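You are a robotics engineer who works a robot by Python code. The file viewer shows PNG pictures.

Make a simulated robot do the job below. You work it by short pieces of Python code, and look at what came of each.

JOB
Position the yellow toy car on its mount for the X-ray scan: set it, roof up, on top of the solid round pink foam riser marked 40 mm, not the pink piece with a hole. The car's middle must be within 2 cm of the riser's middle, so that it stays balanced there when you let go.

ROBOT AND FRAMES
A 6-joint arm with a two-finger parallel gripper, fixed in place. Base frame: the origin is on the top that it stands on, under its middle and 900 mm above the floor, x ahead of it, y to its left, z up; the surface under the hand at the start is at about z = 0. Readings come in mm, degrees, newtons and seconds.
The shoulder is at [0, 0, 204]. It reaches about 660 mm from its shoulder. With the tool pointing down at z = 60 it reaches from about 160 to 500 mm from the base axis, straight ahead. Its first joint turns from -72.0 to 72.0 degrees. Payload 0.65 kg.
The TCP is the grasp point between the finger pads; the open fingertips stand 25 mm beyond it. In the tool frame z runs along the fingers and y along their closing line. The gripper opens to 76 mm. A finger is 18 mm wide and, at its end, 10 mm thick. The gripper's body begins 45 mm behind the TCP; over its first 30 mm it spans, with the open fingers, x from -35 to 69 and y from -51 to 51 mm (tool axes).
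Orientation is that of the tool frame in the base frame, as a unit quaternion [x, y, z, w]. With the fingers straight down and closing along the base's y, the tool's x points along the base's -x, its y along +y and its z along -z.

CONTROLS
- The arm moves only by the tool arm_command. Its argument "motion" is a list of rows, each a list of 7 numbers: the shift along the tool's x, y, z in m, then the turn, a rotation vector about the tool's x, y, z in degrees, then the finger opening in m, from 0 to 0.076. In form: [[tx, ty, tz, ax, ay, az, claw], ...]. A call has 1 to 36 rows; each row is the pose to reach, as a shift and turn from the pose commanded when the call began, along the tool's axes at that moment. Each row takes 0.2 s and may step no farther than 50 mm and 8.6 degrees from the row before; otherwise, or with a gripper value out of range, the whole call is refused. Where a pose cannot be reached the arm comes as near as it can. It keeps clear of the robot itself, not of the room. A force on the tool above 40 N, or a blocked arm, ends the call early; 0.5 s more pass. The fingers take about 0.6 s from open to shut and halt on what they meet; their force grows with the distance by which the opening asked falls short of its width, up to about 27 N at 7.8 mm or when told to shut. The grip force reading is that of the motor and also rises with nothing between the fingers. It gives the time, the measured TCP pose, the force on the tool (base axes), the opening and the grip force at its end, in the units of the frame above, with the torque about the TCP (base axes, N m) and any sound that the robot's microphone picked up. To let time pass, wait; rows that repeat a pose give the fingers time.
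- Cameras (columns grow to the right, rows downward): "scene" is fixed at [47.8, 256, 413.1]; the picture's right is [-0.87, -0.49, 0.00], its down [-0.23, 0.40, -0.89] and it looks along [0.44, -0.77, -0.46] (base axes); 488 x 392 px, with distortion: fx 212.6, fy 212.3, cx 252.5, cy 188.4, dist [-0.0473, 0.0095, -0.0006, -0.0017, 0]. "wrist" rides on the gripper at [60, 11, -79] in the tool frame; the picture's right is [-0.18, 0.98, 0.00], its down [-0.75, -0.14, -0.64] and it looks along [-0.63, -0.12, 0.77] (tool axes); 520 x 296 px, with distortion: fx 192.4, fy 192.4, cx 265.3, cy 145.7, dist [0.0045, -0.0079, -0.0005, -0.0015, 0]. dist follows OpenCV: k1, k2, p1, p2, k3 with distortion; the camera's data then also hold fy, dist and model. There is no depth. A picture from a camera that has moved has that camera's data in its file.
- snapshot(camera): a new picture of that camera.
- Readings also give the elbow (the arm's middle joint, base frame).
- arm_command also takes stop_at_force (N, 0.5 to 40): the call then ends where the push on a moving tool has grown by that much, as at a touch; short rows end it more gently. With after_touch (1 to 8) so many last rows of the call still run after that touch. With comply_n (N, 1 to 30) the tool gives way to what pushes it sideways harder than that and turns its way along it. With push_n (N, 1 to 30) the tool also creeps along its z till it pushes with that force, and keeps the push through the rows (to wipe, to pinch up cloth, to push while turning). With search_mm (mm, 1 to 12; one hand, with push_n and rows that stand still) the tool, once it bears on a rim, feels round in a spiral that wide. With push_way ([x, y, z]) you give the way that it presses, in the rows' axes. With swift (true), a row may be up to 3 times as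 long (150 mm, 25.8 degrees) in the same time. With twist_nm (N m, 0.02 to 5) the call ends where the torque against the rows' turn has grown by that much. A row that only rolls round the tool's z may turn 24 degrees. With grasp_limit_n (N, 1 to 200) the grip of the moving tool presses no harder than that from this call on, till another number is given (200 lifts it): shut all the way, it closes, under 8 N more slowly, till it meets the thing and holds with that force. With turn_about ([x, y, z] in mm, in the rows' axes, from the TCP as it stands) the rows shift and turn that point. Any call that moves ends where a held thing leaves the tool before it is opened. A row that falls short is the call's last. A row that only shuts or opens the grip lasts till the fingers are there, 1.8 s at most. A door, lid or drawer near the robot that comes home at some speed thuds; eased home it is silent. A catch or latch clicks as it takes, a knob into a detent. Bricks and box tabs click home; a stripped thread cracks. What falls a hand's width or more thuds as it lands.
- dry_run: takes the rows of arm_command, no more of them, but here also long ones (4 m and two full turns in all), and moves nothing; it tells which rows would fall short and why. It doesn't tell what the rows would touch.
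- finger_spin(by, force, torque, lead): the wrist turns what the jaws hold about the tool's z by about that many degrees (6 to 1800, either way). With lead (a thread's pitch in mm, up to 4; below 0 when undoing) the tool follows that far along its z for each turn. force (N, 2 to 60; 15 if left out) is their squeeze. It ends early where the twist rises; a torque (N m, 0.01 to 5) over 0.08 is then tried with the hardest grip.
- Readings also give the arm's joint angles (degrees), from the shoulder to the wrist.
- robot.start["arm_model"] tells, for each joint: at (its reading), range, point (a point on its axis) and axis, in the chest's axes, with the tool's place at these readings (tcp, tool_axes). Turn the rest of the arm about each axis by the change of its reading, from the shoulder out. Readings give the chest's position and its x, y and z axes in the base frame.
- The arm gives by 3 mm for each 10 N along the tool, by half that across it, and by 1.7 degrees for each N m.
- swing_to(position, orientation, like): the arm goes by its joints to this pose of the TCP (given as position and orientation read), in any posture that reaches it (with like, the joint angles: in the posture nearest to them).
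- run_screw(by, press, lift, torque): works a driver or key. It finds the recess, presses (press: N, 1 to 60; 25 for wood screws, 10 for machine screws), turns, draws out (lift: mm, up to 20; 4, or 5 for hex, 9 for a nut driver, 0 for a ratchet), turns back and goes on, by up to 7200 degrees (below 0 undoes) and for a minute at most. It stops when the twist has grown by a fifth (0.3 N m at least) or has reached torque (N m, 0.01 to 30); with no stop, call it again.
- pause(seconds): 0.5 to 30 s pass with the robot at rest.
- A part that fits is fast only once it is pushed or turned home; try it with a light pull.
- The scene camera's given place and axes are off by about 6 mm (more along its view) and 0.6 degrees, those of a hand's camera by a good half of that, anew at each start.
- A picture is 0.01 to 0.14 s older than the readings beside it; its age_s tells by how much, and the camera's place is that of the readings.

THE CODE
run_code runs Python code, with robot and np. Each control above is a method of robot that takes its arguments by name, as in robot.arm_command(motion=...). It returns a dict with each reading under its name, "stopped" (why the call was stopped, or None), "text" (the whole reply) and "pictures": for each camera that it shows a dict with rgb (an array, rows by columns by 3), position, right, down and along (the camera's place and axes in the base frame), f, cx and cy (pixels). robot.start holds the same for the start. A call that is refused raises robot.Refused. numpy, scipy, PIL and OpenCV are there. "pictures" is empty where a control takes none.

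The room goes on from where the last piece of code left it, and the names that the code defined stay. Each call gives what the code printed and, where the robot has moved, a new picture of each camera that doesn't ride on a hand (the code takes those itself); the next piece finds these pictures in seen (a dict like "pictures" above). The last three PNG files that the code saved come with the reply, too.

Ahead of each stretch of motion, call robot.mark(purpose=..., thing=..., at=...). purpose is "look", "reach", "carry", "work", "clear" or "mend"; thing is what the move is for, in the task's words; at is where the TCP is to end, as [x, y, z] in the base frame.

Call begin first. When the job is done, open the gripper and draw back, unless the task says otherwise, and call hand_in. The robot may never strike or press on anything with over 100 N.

Request:
begin()

```text
The code runs in /workdir/runs/start0.
t: 0.0
position: [182.6, -126.3, 284.4]
orientation: [0.0, 1.0, 0.0, 0.0]
wrist_force: [0.6, 0.1, -0.2]
ft_torque: [0.02, 0.02, 0.0]
grip_width: 76.0
grip_force: 0.1
joint angles: [34.5, -20.1, 0.0, 72.6, 0.0, 90.0, -34.5]
elbow: [-55.4, 38.2, 392.6]
chest position: [-0.4, -0.1, 204.6]
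chest axes: [[1.0, 0.0, 0.0], [0.0, 1.0, 0.0], [0.0, 0.0, 1.0]]
at 0 s; pictures: scene
```

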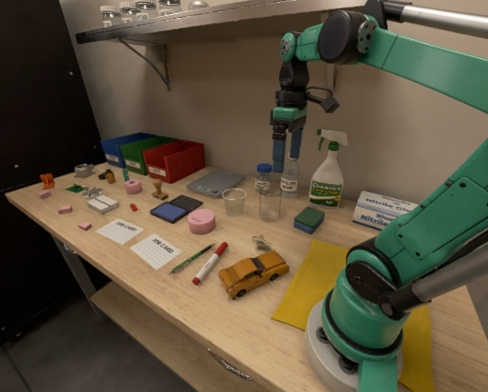

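```python
import cv2
from PIL import Image
print(robot.start.keys())
print(robot.start['arm_model'])
def save(p,name,s=3,crop=None):
    im=p['rgb']
    if crop: 
        x0,y0,x1,y1=crop; im=im[y0:y1,x0:x1]
    im=cv2.resize(im,None,fx=s,fy=s,interpolation=cv2.INTER_CUBIC)
    Image.fromarray(im).save(name)
s0=robot.snapshot(camera='scene'); w0=robot.snapshot(camera='wrist')
print(w0.keys())
S0=s0['pictures']['scene']; W0=w0['pictures']['wrist']
print({k:v for k,v in S0.items() if k!='rgb'})
print({k:v for k,v in W0.items() if k!='rgb'})
save(S0,'s0.png',3); save(W0,'w0.png',3); save(S0,'s0c.png',6,(20,150,300,310))
```

```text
dict_keys(['stopped', 'text', 't', 'position', 'orientation', 'wrist_force', 'ft_torque', 'grip_width', 'grip_force', 'joint angles', 'elbow', 'chest position', 'chest axes', 'pictures', 'arm_model'])
{'at': [34.54, -20.11, 0.0, 72.61, -0.01, 89.99, -34.54], 'range': [[-69.0, 69.0], [-52.0, 84.0], [0.0, 0.0], [28.0, 167.0], [-164.0, 164.0], [-115.0, 115.0], [-172.0, 172.0]], 'point': [[0.0, 0.0, -104.0], [0.0, 0.0, 0.0], [-17.0, 11.7, 56.4], [-56.6, 39.0, 187.8], [100.6, -69.2, 247.6], [182.9, -125.9, 247.6], [182.9, -125.9, 188.6]], 'axis': [[0.0, 0.0, -1.0], [0.0, 0.0, 0.0], [0.0, 0.0, 0.0], [0.0, 0.0, 0.0], [0.8237, -0.567, 0.0], [0.567, 0.8237, -0.0002], [0.0, -0.0002, -1.0]], 'slides': [False, False, False, False, False, False, False], 'tcp': [182.9, -126.0, 81.6], 'tool_axes': [[-1.0, 0.0, 0.0], [0.0, 1.0, -0.0002], [0.0, -0.0002, -1.0]]}
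dict_keys(['stopped', 'text', 'taken', 'pictures'])
{'position': array([ 47.8, 256. , 413.1]), 'right': array([-0.869 , -0.4948,  0.    ]), 'down': array([-0.2276,  0.3997, -0.8879]), 'along': array([ 0.4393, -0.7716, -0.4599]), 'f': 212.6, 'cx': 252.5, 'cy': 188.4, 'fy': 212.3, 'dist': array([-0.0473,  0.0095, -0.0006, -0.0017,  0.    ]), 'model': 'radial', 'age_s': 0.041}
{'position': array([ 122.3, -116.7,  364.5]), 'right': array([1.830e-01, 9.831e-01, 2.000e-04]), 'down': array([ 0.7537, -0.1405,  0.642 ]), 'along': array([ 0.6312, -0.1174, -0.7667]), 'f': 192.4, 'cx': 265.3, 'cy': 145.7, 'fy': 192.4, 'dist': array([ 0.0045, -0.0079, -0.0005, -0.0015,  0.    ]), 'model': 'radial', 'age_s': 0.03}
at 0 s; pictures: s0.png, w0.png, s0c.png
```

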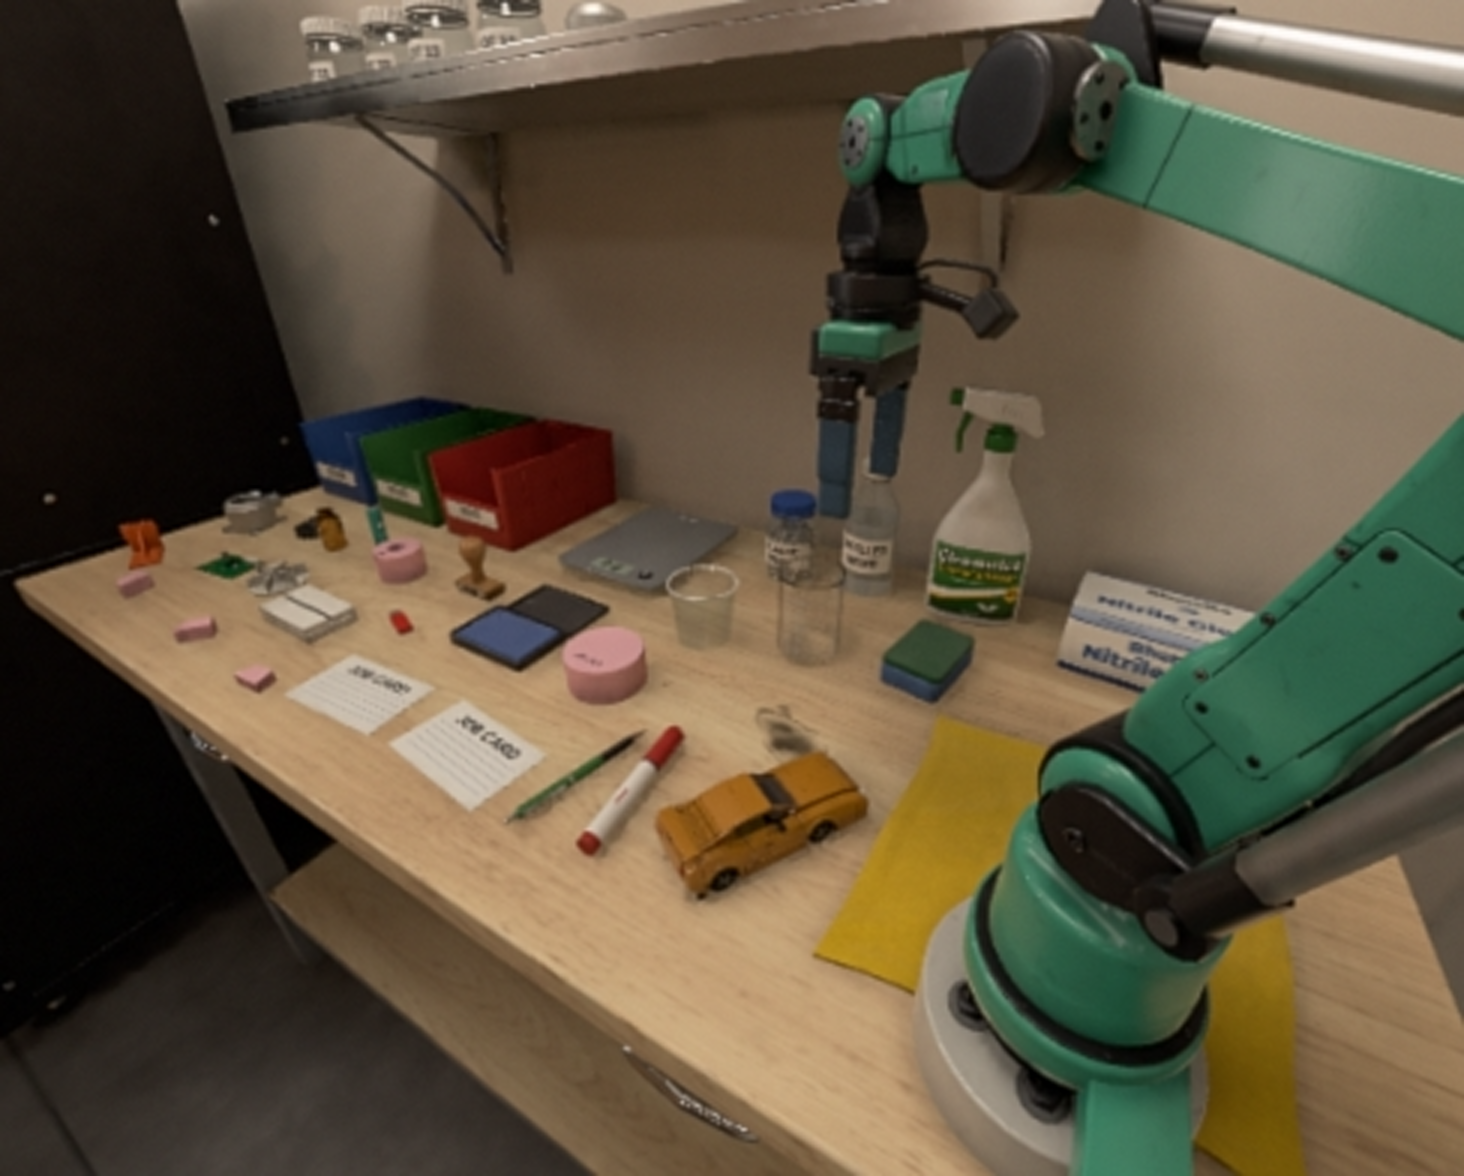

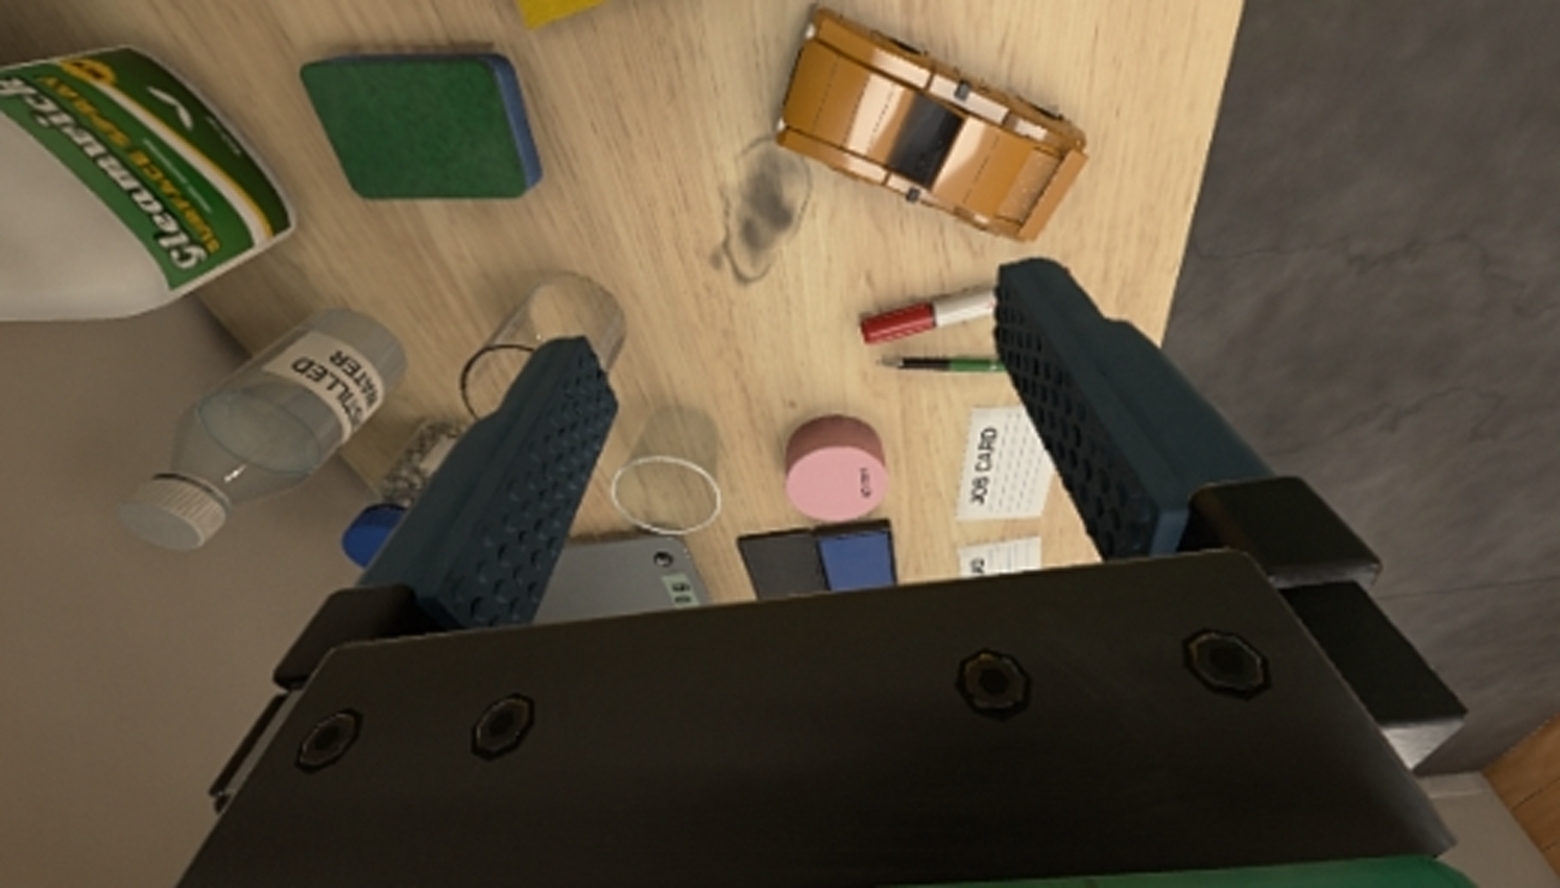

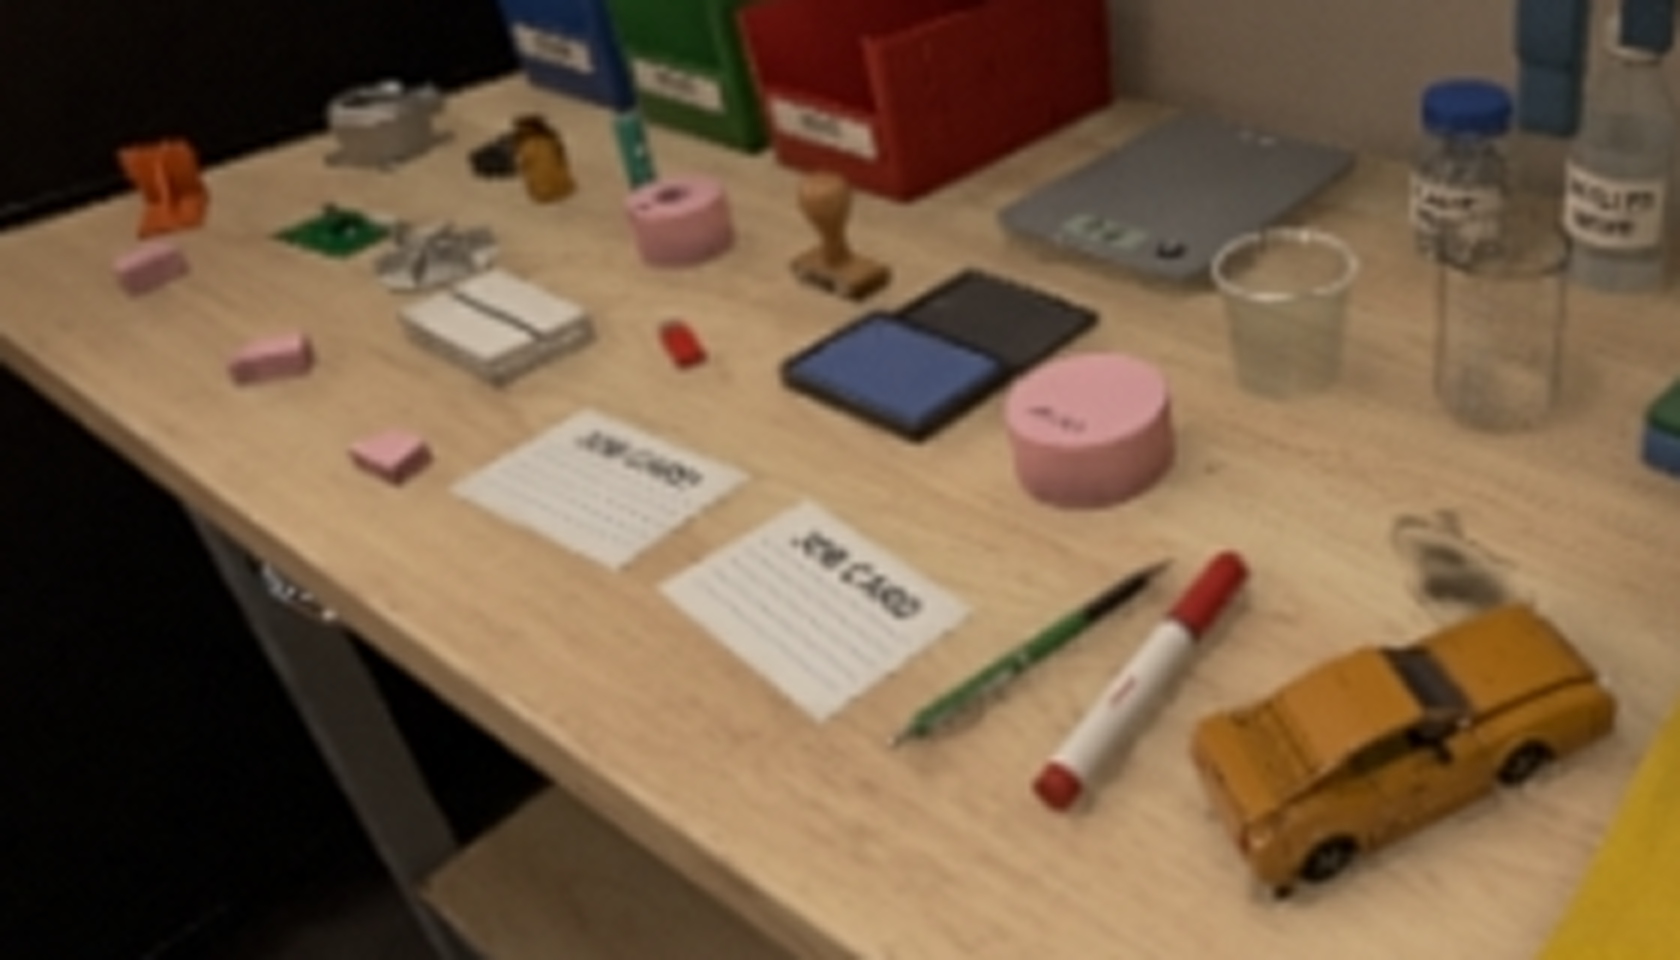

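```python
def avg(cam,n=6):
    ps=[robot.snapshot(camera=cam)['pictures'][cam] for _ in range(n)]
    p=dict(ps[-1]); p['rgb']=np.mean([q['rgb'].astype(float) for q in ps],0).round().astype(np.uint8); return p
def K(p): return np.array([[p['f'],0,p['cx']],[0,p.get('fy',p['f']),p['cy']],[0,0,1.]])
def Rc(p): return np.array([p['right'],p['down'],p['along']],float)
def ray(p,uv):
    n=cv2.undistortPoints(np.array([[uv]],float),K(p),np.array(p['dist'],float))[0,0]
    d=Rc(p).T@np.array([n[0],n[1],1]); return np.array(p['position'],float),d/np.linalg.norm(d)
def onz(p,uv,z=0):
    o,d=ray(p,uv); return o+d*(z-o[2])/d[2]
def proj(p,X):
    X=np.atleast_2d(np.array(X,float)); c=(X-p['position'])@Rc(p).T
    return cv2.projectPoints(c,np.zeros(3),np.zeros(3),K(p),np.array(p['dist'],float))[0][:,0]
def tri(*obs):
    A=np.zeros((3,3));b=np.zeros(3);rs=[]
    for p,uv in obs:
        o,d=ray(p,uv);M=np.eye(3)-np.outer(d,d);A+=M;b+=M@o;rs.append((o,M))
    X=np.linalg.solve(A,b); return X.round(1),[round(float(np.linalg.norm(M@(X-o))),1) for o,M in rs]
def view(p,name,crop,s=10,polys=[],step=10):
    x0,y0,x1,y1=crop
    im=cv2.resize(p['rgb'][y0:y1,x0:x1],None,fx=s,fy=s,interpolation=cv2.INTER_CUBIC).copy()
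    f=lambda uv:(int(round((uv[0]-x0+.5)*s)),int(round((uv[1]-y0+.5)*s)))
    for x in range((x0//step+1)*step,x1,step):
        cv2.line(im,(f((x,0))[0],0),(f((x,0))[0],12),(0,255,255),1); cv2.putText(im,str(x),(f((x,0))[0]-15,28),0,.5,(0,255,255),1)
    for y in range((y0//step+1)*step,y1,step):
        cv2.line(im,(0,f((0,y))[1]),(12,f((0,y))[1]),(0,255,255),1); cv2.putText(im,str(y),(14,f((0,y))[1]+5),0,.5,(0,255,255),1)
    for x in range((x0//step+1)*step,x1,step):
        for y in range((y0//step+1)*step,y1,step): cv2.circle(im,f((x,y)),1,(0,255,255),-1)
    for P in polys:
        uv=proj(p,P)
        if len(uv)==1: cv2.circle(im,f(uv[0]),4,(0,0,255),2)
        else: cv2.polylines(im,[np.array([f(u) for u in uv],np.int32)],True,(0,0,255),1)
    Image.fromarray(im).save(name)
S0=avg('scene');W0=avg('wrist')
view(S0,'a.png',(180,200,300,310),11)
view(W0,'b.png',(245,0,375,95),11)
view(W0,'c.png',(250,130,310,185),16)
```

```text
at 0 s; pictures: a.png, b.png, c.png
```

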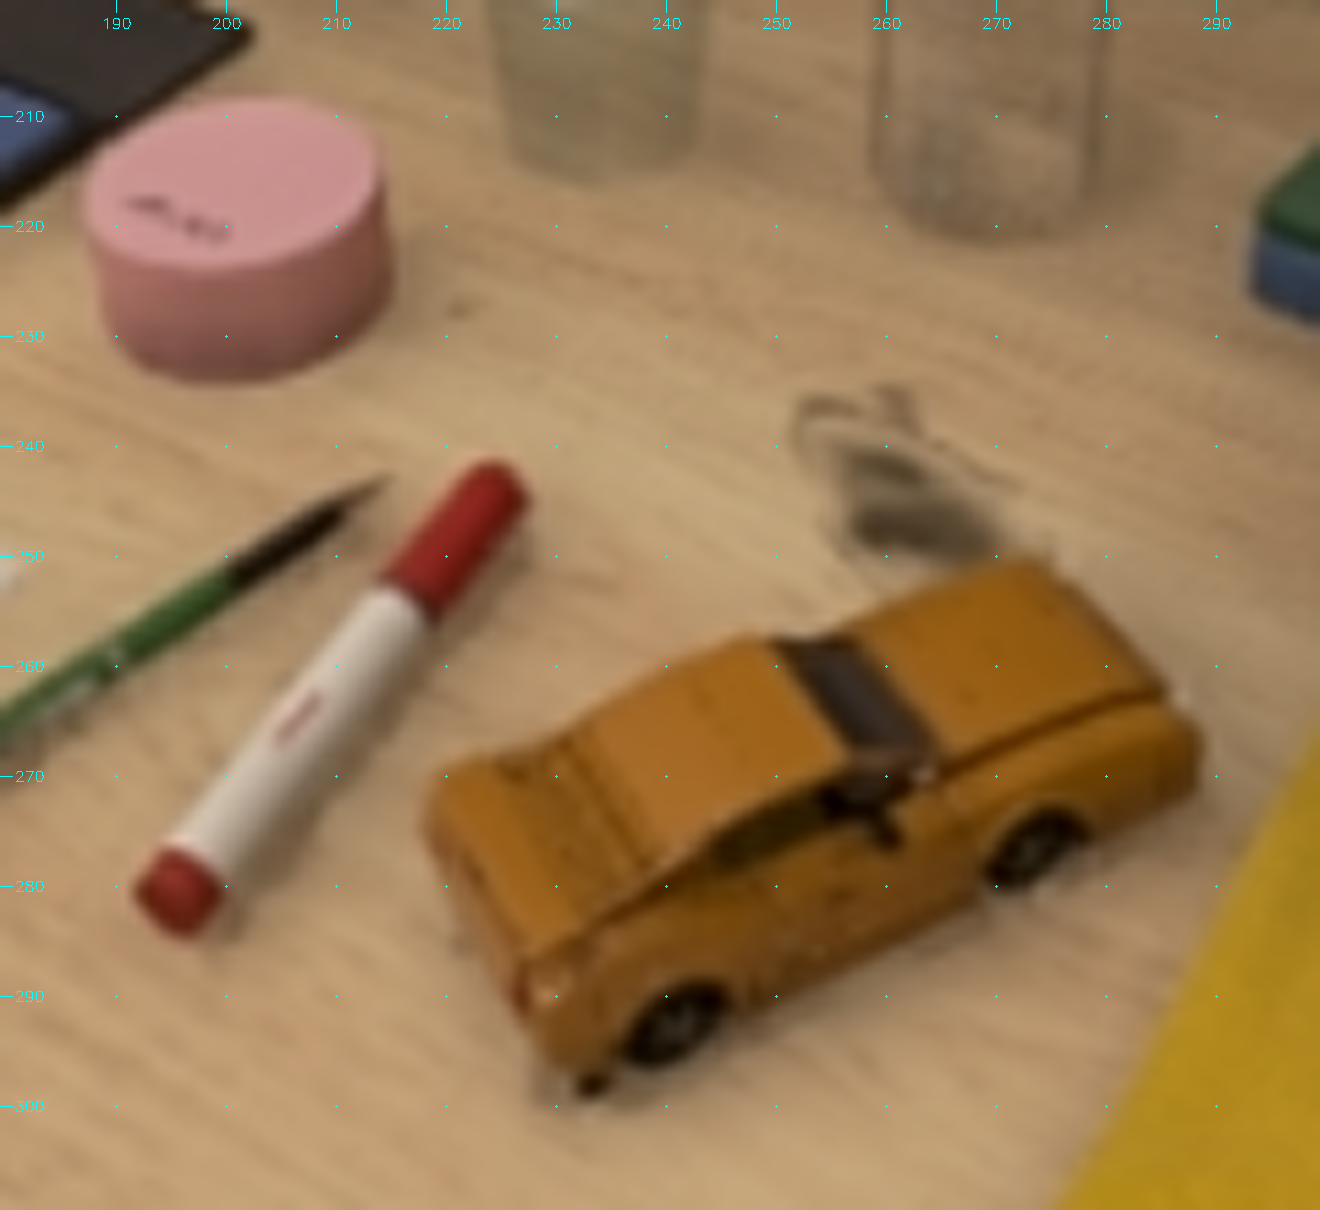

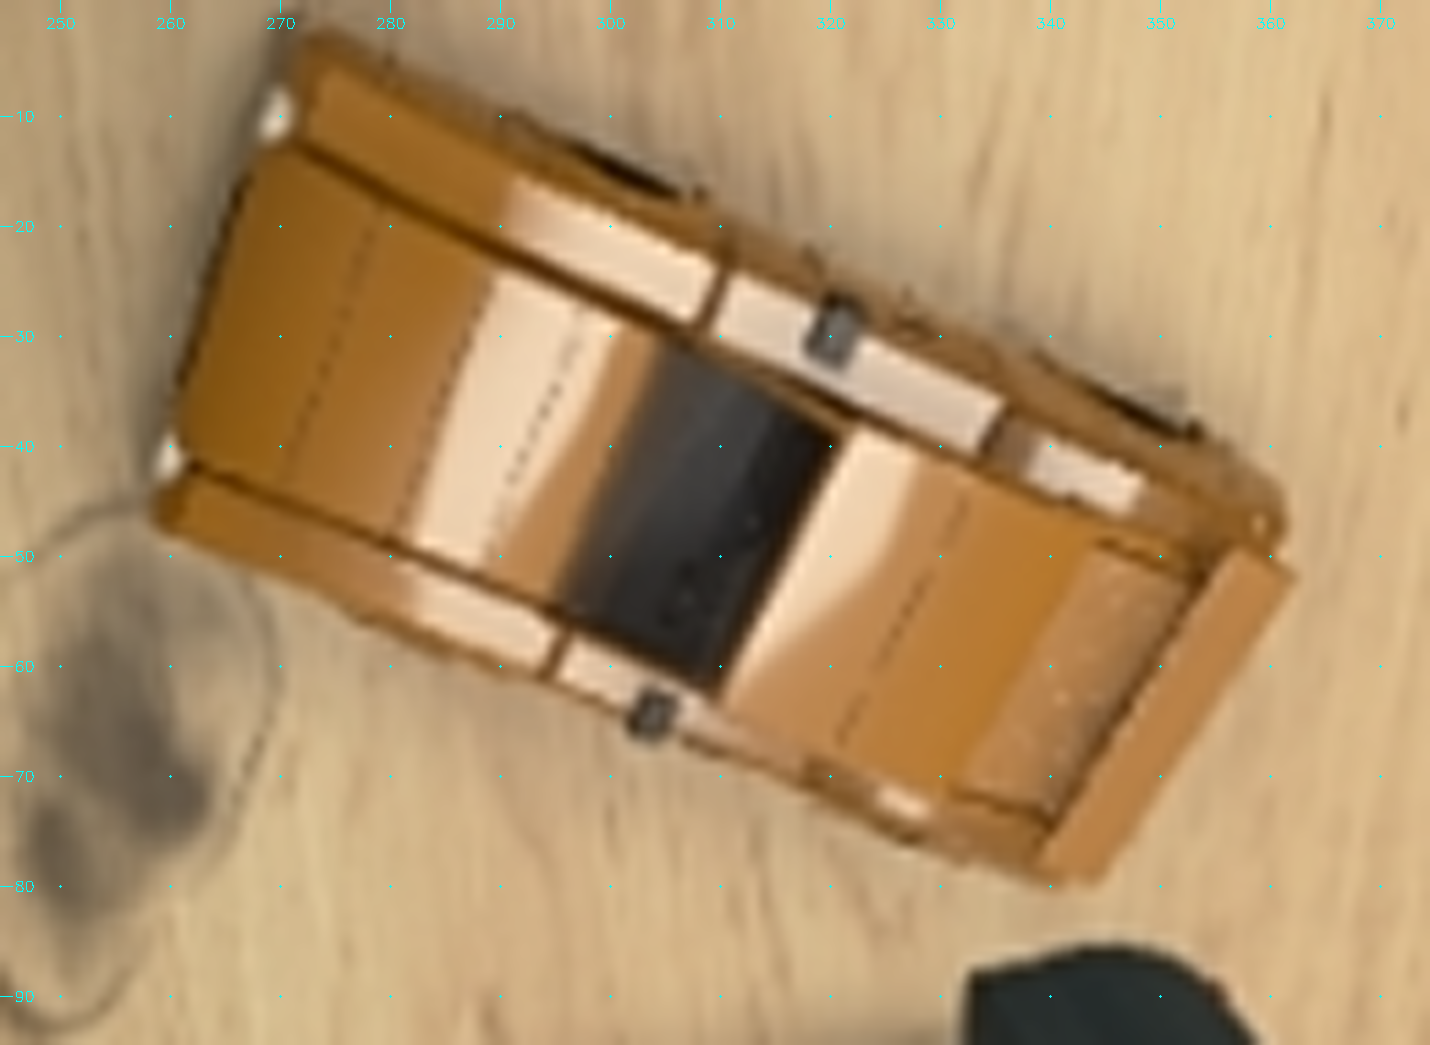

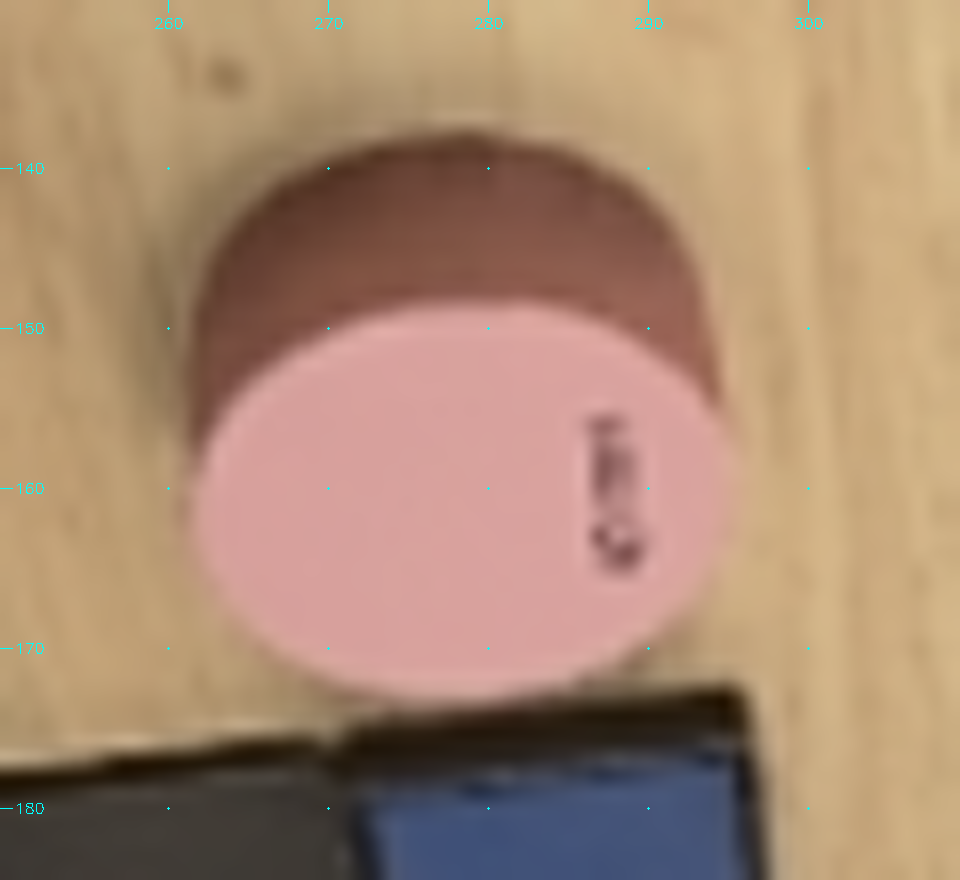

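```python
np.set_printoptions(precision=1,suppress=True)
pairs={'riser':((200.7,215.9),(278.5,160.7)),
'knot':((221.2,227.4),(263.5,134.3)),
'pen tip':((215,242.8),(292.5,120.3)),
'stain1':((259.5,242),(250,79)),
'mirror':((259.5,274.5),(320.5,29.5)),
'ws top near':((257,268.5),(321.3,39)),
'ws top far':((249.5,258),(309.5,62.5)),
'ws bot near':((264,267.5),(305,30.5)),
'ws bot far':((256.5,257.5),(295.5,55)),
'hood near':((285.3,262.3),(270.5,12.3)),
'spoil near':((227,286),(362.3,51.7)),
'spoil far':((218,272),(344.5,79.7)),
'front wheel':((273.5,276.5),(301,15)),
'rear wheel':((241,292.5),(347,37)),
}
for k,(a,b) in pairs.items(): print(k,tri((S0,a),(W0,b)),onz(S0,a),onz(W0,b))
for z in (20,30):
    print(z,[onz(W0,u,z) for u in [(273,2),(258,47),(342,80),(362,46)]])
for p,us in ((W0,[(261.6,161),(295.5,159),(279,148.2),(278,173.3)]),(S0,[(187.3,218),(214,214),(202,208.3),(199,223.5)])):
    print([onz(p,u,40) for u in us])
```

```text
riser (array([ 461.4, -145.5,   24.7]), [4.3, 4.3]) [ 494.4 -174.     0. ] [ 479.6 -147.7   -0. ]
knot (array([ 404.3, -172.6,  -16.3]), [4.3, 4.3]) [ 396.  -158.2    0. ] [ 387.2 -170.3    0. ]
pen tip (array([370.7, -98.6,  -8.4]), [3.5, 3.5]) [368.5 -92.7   0. ] [361.  -99.5   0. ]
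stain1 (array([ 263.4, -172.4,  -14.8]), [4.4, 4.4]) [ 260.6 -158.2    0. ] [ 253.4 -170.8    0. ]
mirror (array([194.5, -41.4,  21.3]), [4.1, 4.1]) [206.9 -57.5  -0. ] [194.6 -37.7   0. ]
ws top near (array([203.6, -43.4,  34.3]), [2.8, 2.8]) [220.9 -70.6   0. ] [208.9 -36.5   0. ]
ws top far (array([234.8, -62.6,  33.9]), [2.4, 2.4]) [254.4 -91.4   0. ] [243.6 -57.5   0. ]
ws bot near (array([193.2, -64.7,  21.1]), [5.8, 5.8]) [207.3 -81.8  -0. ] [191.4 -62.9   0. ]
ws bot far (array([224.6, -82.7,  21.8]), [4.4, 4.4]) [ 239.5 -101.9    0. ] [226.3 -81.5   0. ]
hood near (array([ 160.1, -113.7,   11.1]), [4.5, 4.5]) [ 167.8 -123.3    0. ] [ 156.7 -114.6    0. ]
spoil near (array([237.1,  24.1,  28. ]), [3.9, 3.9]) [255.4   7.    0. ] [242.2  34.5   0. ]
spoil far (array([280.7,   0.6,  22.3]), [2.7, 2.7]) [297.3 -14.5   0. ] [287.8   7.4   0. ]
front wheel (array([171.7, -67.5,   1.7]), [3.1, 3.1]) [175.4 -68.6   0. ] [168.9 -67.9   0. ]
rear wheel (array([215.9,   6.2,   1.4]), [2.5, 2.5]) [219.2   5.4   0. ] [213.7   6.1  -0. ]
20 [array([ 143.4, -109.1,   20. ]), array([ 197.2, -142.6,   20. ]), array([278.5,  -3.8,  20. ]), array([226.6,  24.5,  20. ])]
30 [array([ 142.8, -109.3,   30. ]), array([ 195.1, -141.8,   30. ]), array([273.9,  -7.1,  30. ]), array([223.5,  20.4,  30. ])]
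[array([ 434.1, -183.6,   40. ]), array([ 442.2, -104.4,   40. ]), array([ 402.2, -137.8,   40. ]), array([ 483.8, -151.6,   40. ])]
[array([ 478.8, -103.7,   40. ]), array([ 422.3, -160.8,   40. ]), array([ 476.8, -167.2,   40. ]), array([ 429.2, -100.6,   40. ])]
at 0 s; pictures: none, as the robot has not moved
```

```python
from scipy.spatial.transform import Rotation as Rot
print('cup rim',tri((S0,(234,193.7)),(W0,(221.7,164.3))))
R0=Rot.from_quat([0,1,0,0])
def Ry(yaw): return Rot.from_euler('z',yaw,degrees=True)*R0
cmd={'p':np.array(robot.start['position'],float),'yaw':0.}
def rows_for(wps):
    Rb=Ry(cmd['yaw']);out=[]
    for p,yaw,g in wps:
        t=Rb.inv().apply(np.array(p,float)-cmd['p'])/1000
        r=(Rb.inv()*Ry(yaw)).as_rotvec(degrees=True)
        out.append([float(v) for v in (*t,*r,g/1000)])
    return out
def line(p1,yaw1,g,n):
    s=np.arange(1,n+1)/n; s=s*s*(3-2*s)
    return [(cmd['p']+(np.array(p1,float)-cmd['p'])*k,cmd['yaw']+(yaw1-cmd['yaw'])*k,g) for k in s]
def go(wps,**kw):
    r=robot.arm_command(motion=rows_for(wps),**kw)
    if r['stopped']: cmd['p']=np.array(r['position'],float)
    else: cmd['p']=np.array(wps[-1][0],float)
    cmd['yaw']=wps[-1][1]
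    print(r['text']); return r
wps=line([196,-82,125],59,76,11)
print(robot.dry_run(motion=rows_for(wps+[([211,-57,30],59,76),([211,-57,130],59,76),([443,-143,130],0,76),([443,-143,65],0,76)]))['text'])
robot.mark(purpose='reach',thing='yellow toy car',at=[211,-57,30])
r=go(wps)
W1=avg('wrist'); save(W1,'w1.png',3)
```

```text
cup rim (array([ 418.8, -272.7,   55.7]), [4.5, 4.5])
every row is in reach
t: 2.7
position: [195.6, -81.5, 125.5]
orientation: [-0.495, 0.869, 0.001, -0.001]
wrist_force: [0.1, -0.2, -0.6]
ft_torque: [0.0, 0.04, 0.03]
grip_width: 76.0
grip_force: 0.0
joint angles: [22.5, -17.0, 0.0, 121.1, -0.1, 90.1, -81.7]
elbow: [-53.5, 20.2, 396.6]
joints allow a turn about the tool's z of: [250.0, -90.0]
chest position: [-0.4, -0.1, 204.6]
chest axes: [[1.0, 0.0, 0.0], [0.0, 1.0, 0.0], [0.0, 0.0, 1.0]]
at 3 s; pictures: scene, w1.png
```

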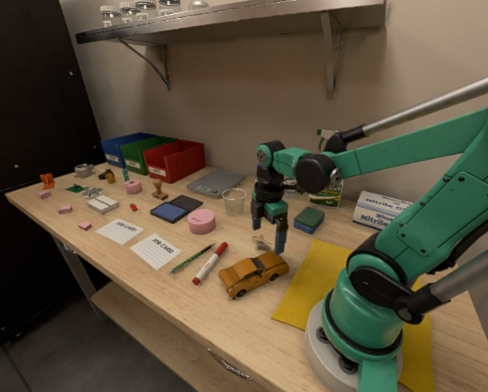

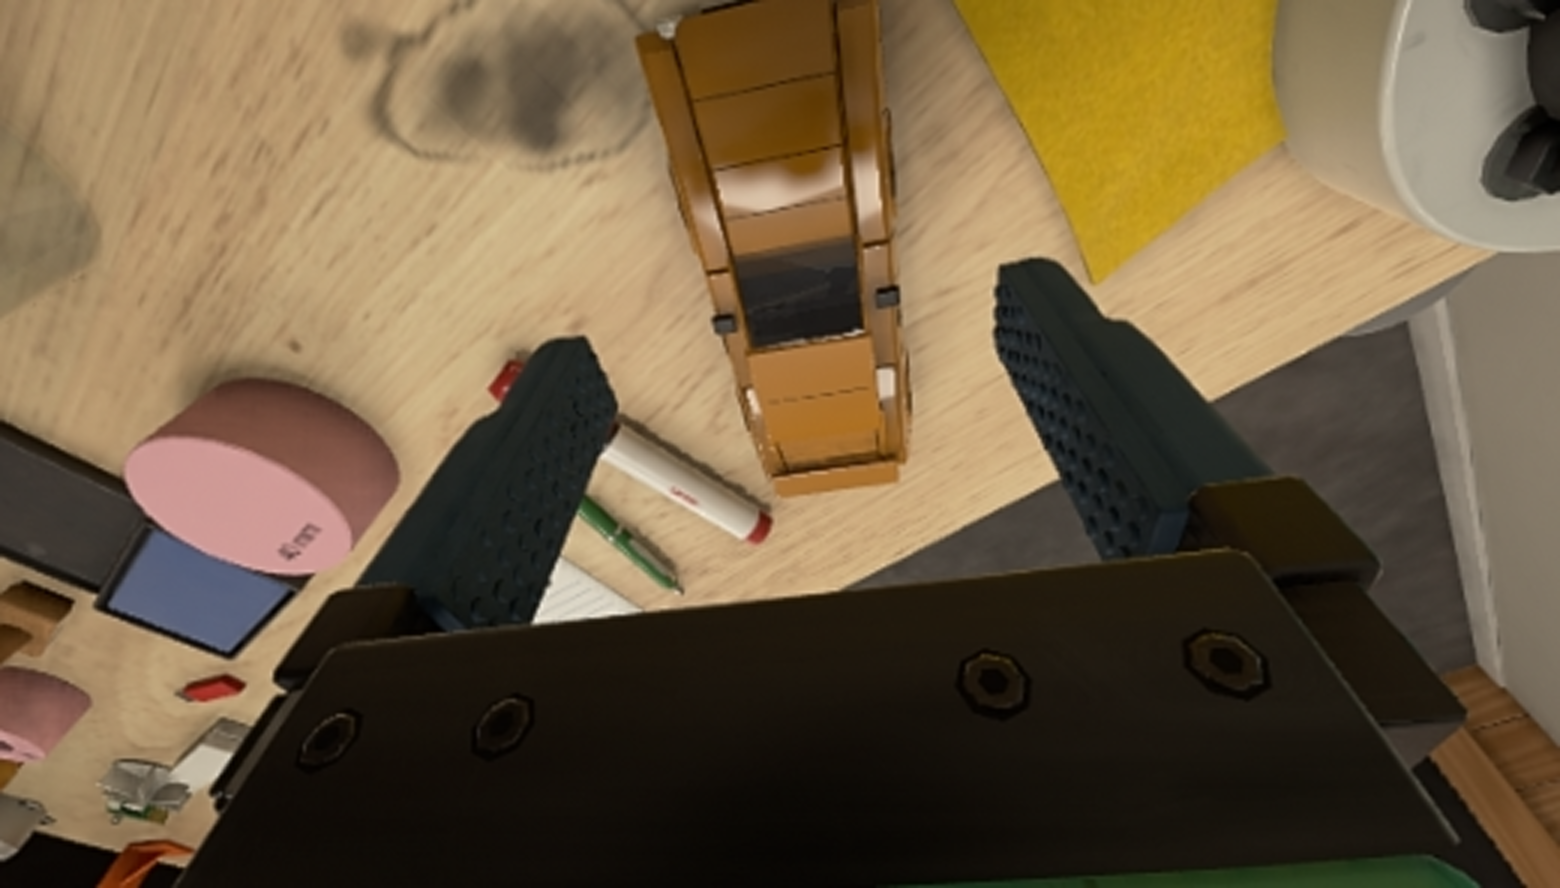

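```python
r1=r
S1=avg('scene')
view(W1,'a.png',(200,0,320,95),11)
view(W1,'b.png',(215,80,325,175),11)
view(W1,'c.png',(30,100,150,200),11)
print({k:v for k,v in W1.items() if k!='rgb'})
```

```text
{'position': array([ 155.3, -128.3,  204.4]), 'right': array([-0.8,  0.7,  0. ]), 'down': array([0.5, 0.6, 0.6]), 'along': array([ 0.4,  0.5, -0.8]), 'f': 192.4, 'cx': 265.3, 'cy': 145.7, 'fy': 192.4, 'dist': array([ 0., -0., -0., -0.,  0.]), 'model': 'radial', 'age_s': 0.028}
at 3 s; pictures: a.png, b.png, c.png
```

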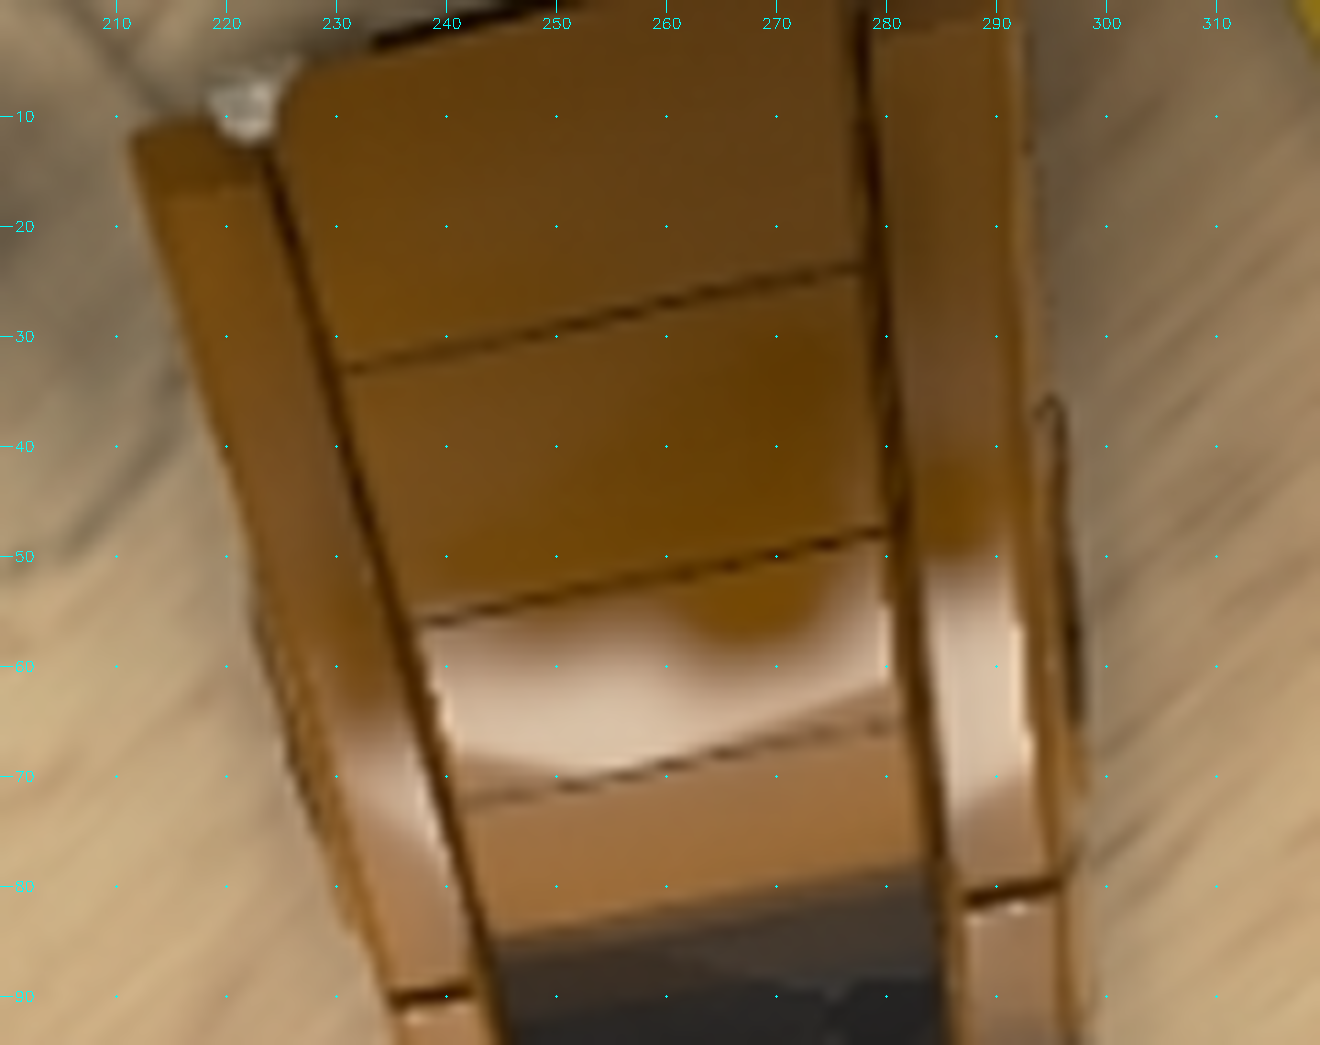

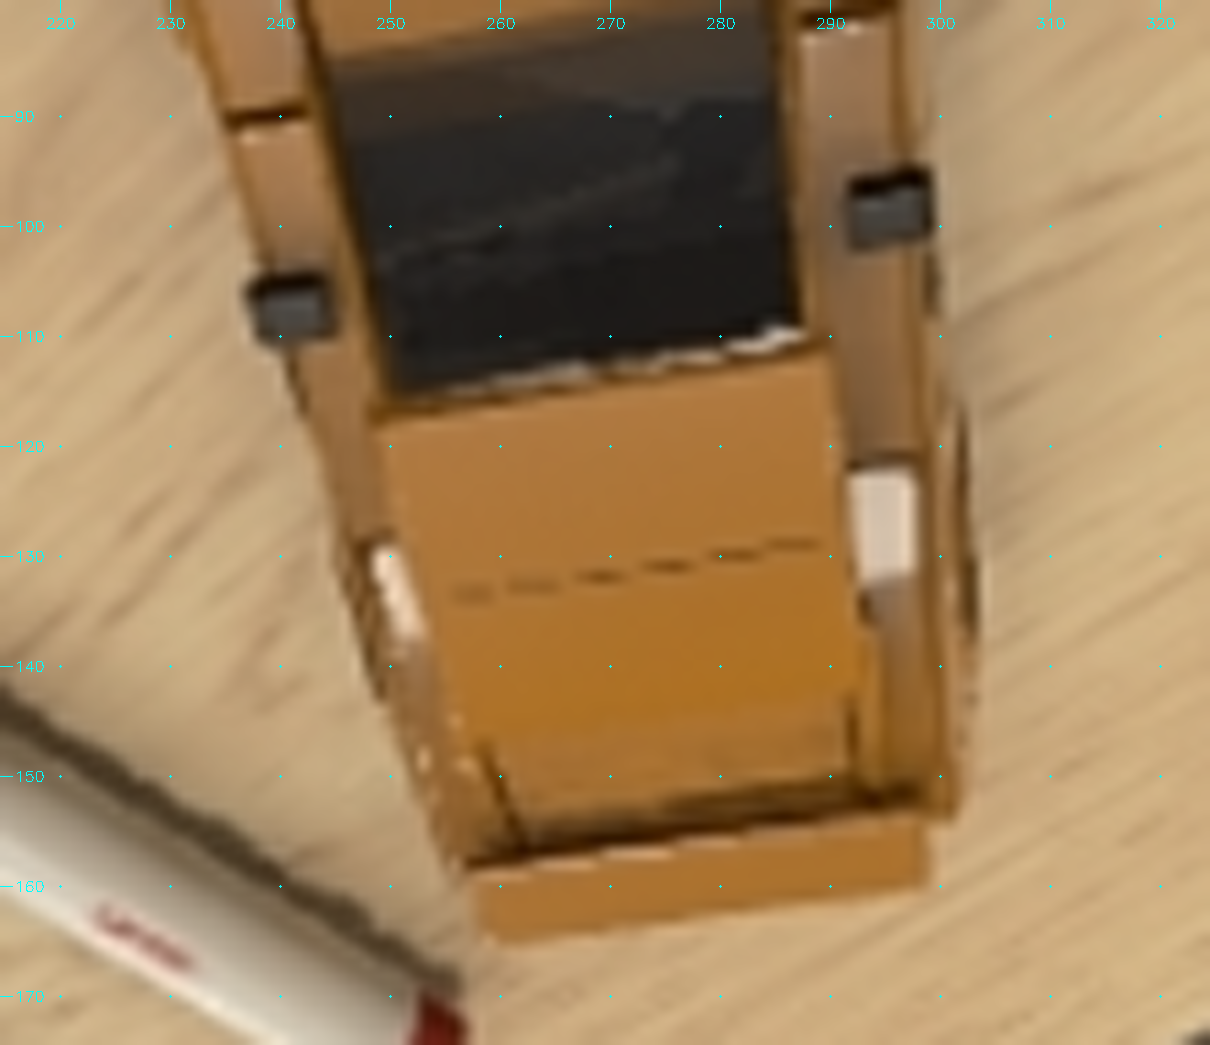

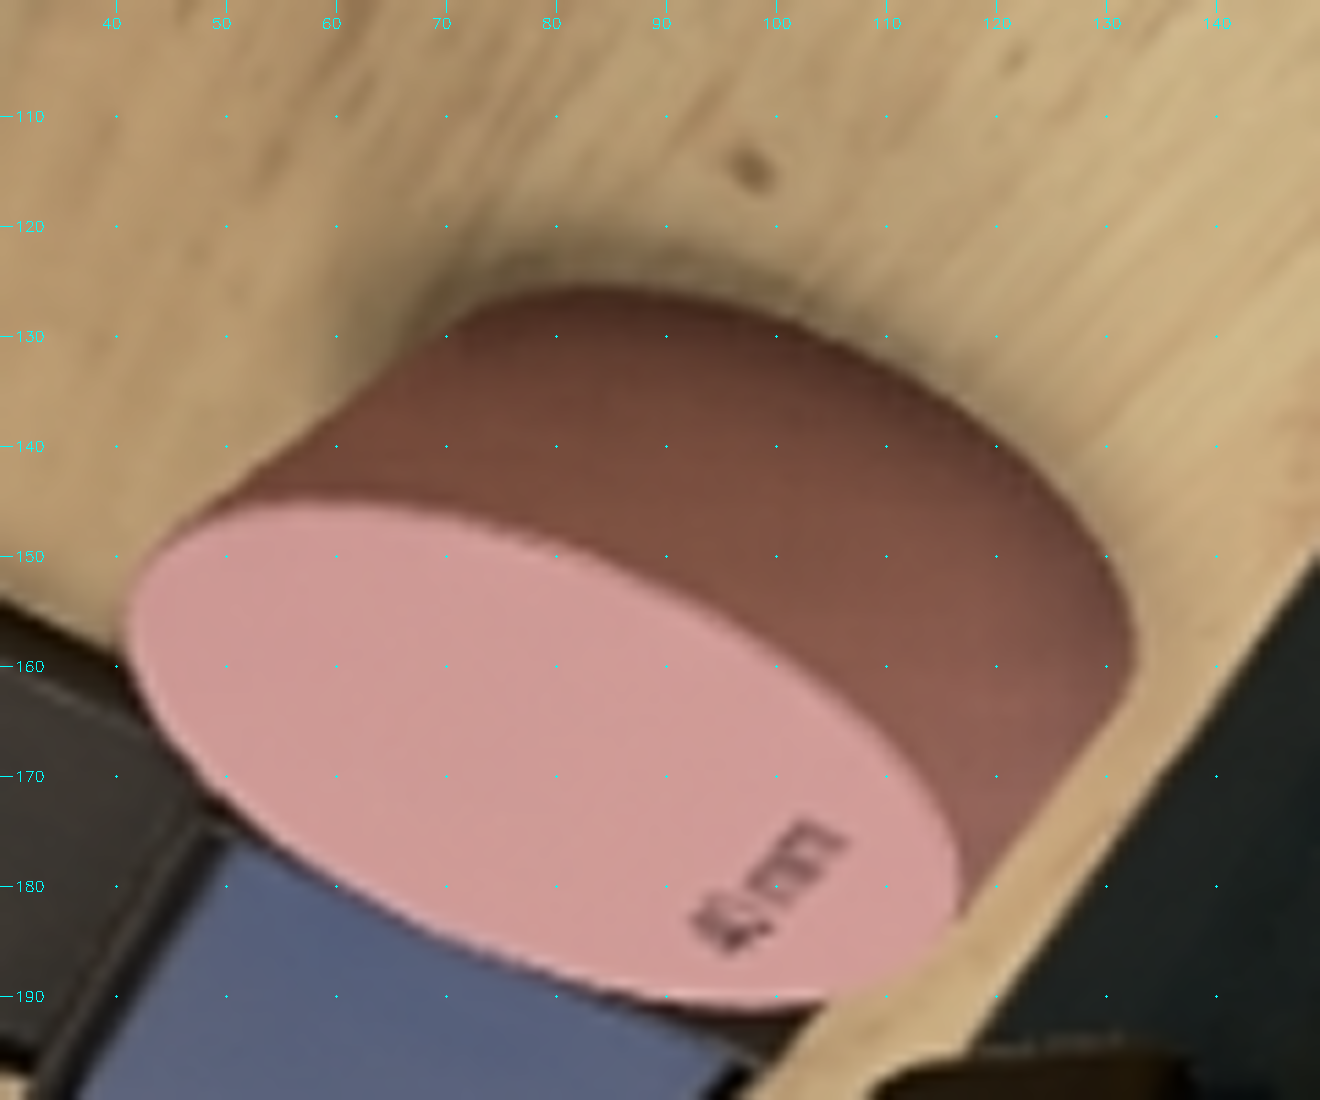

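```python
from scipy.optimize import least_squares
w1={'knot':(97.6,114.8),'stain1':(154,29),'mirror':(295.5,99.3),'ws top near':(289.5,111.8),'ws top far':(248.3,117.7),'ws bot near':(284,77.8),'ws bot far':(244.5,85.5),'spoil near':(299.3,159.8),'spoil far':(258.7,165.5)}
obs={k:{'S0':a,'W0':b} for k,(a,b) in pairs.items() if k not in('riser','front wheel','rear wheel')}
for k,v in w1.items(): obs[k]['W1']=v
for k in ('mirror','ws bot near','ws bot far','spoil far'): del obs[k]['S0']
obs['mirror far']={'W0':(303.8,64.4),'W1':(241,108.3)}
obs['lamp far']={'W0':(259.8,41),'W1':(221.8,9.3)}
obs['door near']={'W0':(309.5,26.3),'W1':(291.3,80.5)}
obs['door far']={'W0':(295.3,58.7),'W1':(238.8,90)}
obs['front far']={'W0':(258.3,46.7),'W1':(211.3,12)}
obs['label']={'W0':(287.9,160.3),'W1':(99.2,180),'S0':(195.5,219.4)}
zs={'knot':0,'stain1':0,'label':40}
rim={'W1':[(41,157),(60,144.8),(80,149),(100,158.7),(116.8,180),(97,191.3),(70,184.6),(50,172.3)],'W0':[(261.6,161),(295.5,159),(279,148.2),(278,173.3),(270,150.3),(290,151.2)],'S0':[(187.3,218),(214,214),(202,208.3),(199,223.5)]}
bot={'W1':[(84,125.3),(100,128.3),(120,139.3),(132.7,159)],'W0':[(279,137.8),(270,139.8),(290,142)],'S0':[(200,234),(210,231.3)]}
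cams={'S0':S0,'W0':W0,'W1':W1}
def adj(p,d):
    q=dict(p);R=Rc(p);q['position']=p['position']+R.T@d[:3]
    R2=Rot.from_rotvec(d[3:],degrees=True).as_matrix()@R
    q['right'],q['down'],q['along']=R2;return q
names=list(obs)
X0=np.array([tri(*[(cams[c],u) for c,u in obs[k].items()])[0] for k in names])
def res(x):
    cs={c:adj(p,x[:6] if c[0]=='S' else x[6:12]) for c,p in cams.items()}
    X=x[15:].reshape(-1,3);o=[x[:6]/[4,4,8,.5,.5,.5],x[6:12]/[2,2,4,.3,.3,.3]]
    for k,P in zip(names,X):
        for c,u in obs[k].items(): o.append((proj(cs[c],P)[0]-u)/.7)
        if k in zs: o.append([(P[2]-zs[k])/1.])
    for D,z in((rim,40),(bot,0)):
        for c,us in D.items(): o.append([(np.linalg.norm(onz(cs[c],u,z)[:2]-x[12:14])-x[14])/2 for u in us])
    return np.concatenate(o)
sol=least_squares(res,np.r_[np.zeros(12),443,-143,40,X0.ravel()],loss='soft_l1')
np.set_printoptions(precision=2)
print(sol.cost,sol.x[:15])
u=np.array([np.cos(np.radians(59)),np.sin(np.radians(59)),0]);v=np.array([-u[1],u[0],0]);c0=np.array([211,-57,0])
loc=lambda P:np.array([(P-c0)@u,(P-c0)@v,P[2]])
for k,P in zip(names,sol.x[15:].reshape(-1,3)):
    print(k,P,loc(P), loc(tri((W0,obs[k]['W0']),(W1,obs[k]['W1']))[0]) if 'W1' in obs[k] else '')
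dS,dW=sol.x[:6],sol.x[6:12]
Rt=Rot.from_quat(r1['orientation'])
for p in (W1,adj(W1,dW)):
    print('tips',[Rt.inv().apply(onz(p,uv,r1['position'][2]-25)-r1['position']) for uv in [(194.3,112),(333,88)]])
def box(a0,a1,w,z): return [c0+u*a+v*b+[0,0,z] for a,b in((a0,-w),(a1,-w),(a1,w),(a0,w))]
view(adj(W1,dW),'a.png',(170,0,360,180),6,[box(-78,78,30,25)])
view(adj(S1,dS),'b.png',(200,200,310,310),10,[box(-78,78,30,25),box(-78,78,30,0)]+[[np.array(r1['position'])+Rt.apply([0,s*43,25])] for s in(-1,1)])
```

```text
13.263902520789657 [   2.01   -2.77   11.71    0.07   -0.76    0.53    0.36    0.24    2.81
   -0.06   -0.04    0.01  442.96 -144.62   40.18]
knot [ 387.17 -169.34   -0.04] [  -5.56 -208.87   -0.04] [  -7.83 -206.76    4.1 ]
pen tip [356.86 -99.54   6.08] [  38.66 -146.94    6.08] 
stain1 [ 252.76 -169.91   -0.08] [-75.27 -93.95  -0.08] [-76.27 -95.76  -2.2 ]
mirror [189.22 -45.4   34.88] [-1.27 24.64 34.88] [-0.75 25.33 31.8 ]
ws top near [198.19 -45.72  47.99] [ 3.08 16.79 47.99] [ 0.44 16.94 51.9 ]
ws top far [230.27 -65.18  46.81] [  2.92 -20.73  46.81] [  0.96 -19.84  49.8 ]
ws bot near [185.71 -67.83  32.37] [-22.31  16.1   32.37] [-21.22  16.3   26.9 ]
ws bot far [221.3  -83.19  20.15] [-17.14 -22.32  20.15] [-16.79 -22.92  16.5 ]
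hood near [ 156.16 -114.4    23.21] [-77.45  17.44  23.21] 
spoil near [230.37  18.12  39.44] [74.37 22.08 39.44] [73.15 22.72 40.9 ]
spoil far [270.7   -7.3   41.24] [ 73.35 -25.58  41.24] [ 72.73 -25.13  42.  ]
mirror far [234.42 -72.86  35.5 ] [ -1.53 -28.24  35.5 ] [ -1.75 -28.35  34.4 ]
lamp far [ 219.77 -146.82 -131.89] [ -72.48  -53.78 -131.89] [ -57.72 -121.01 -474.5 ]
door near [182.57 -60.45  29.4 ] [-17.6   22.59  29.4 ] [-16.68  23.11  24.4 ]
door far [225.88 -85.07  26.78] [-16.4  -27.21  26.78] [-16.53 -27.43  24.6 ]
front far [ 193.09 -139.95   43.16] [-80.32 -27.37  43.16] [-85.62  -8.17 125.  ]
label [ 443.38 -122.45   40.03] [  63.58 -232.9    40.03] [  60.44 -229.32   44.7 ]
tips [array([  9.92, -43.  ,  24.89]), array([ 9.87, 40.08, 25.12])]
tips [array([  8.99, -41.84,  24.89]), array([ 8.96, 39.59, 25.11])]
at 3 s; pictures: a.png, b.png
```

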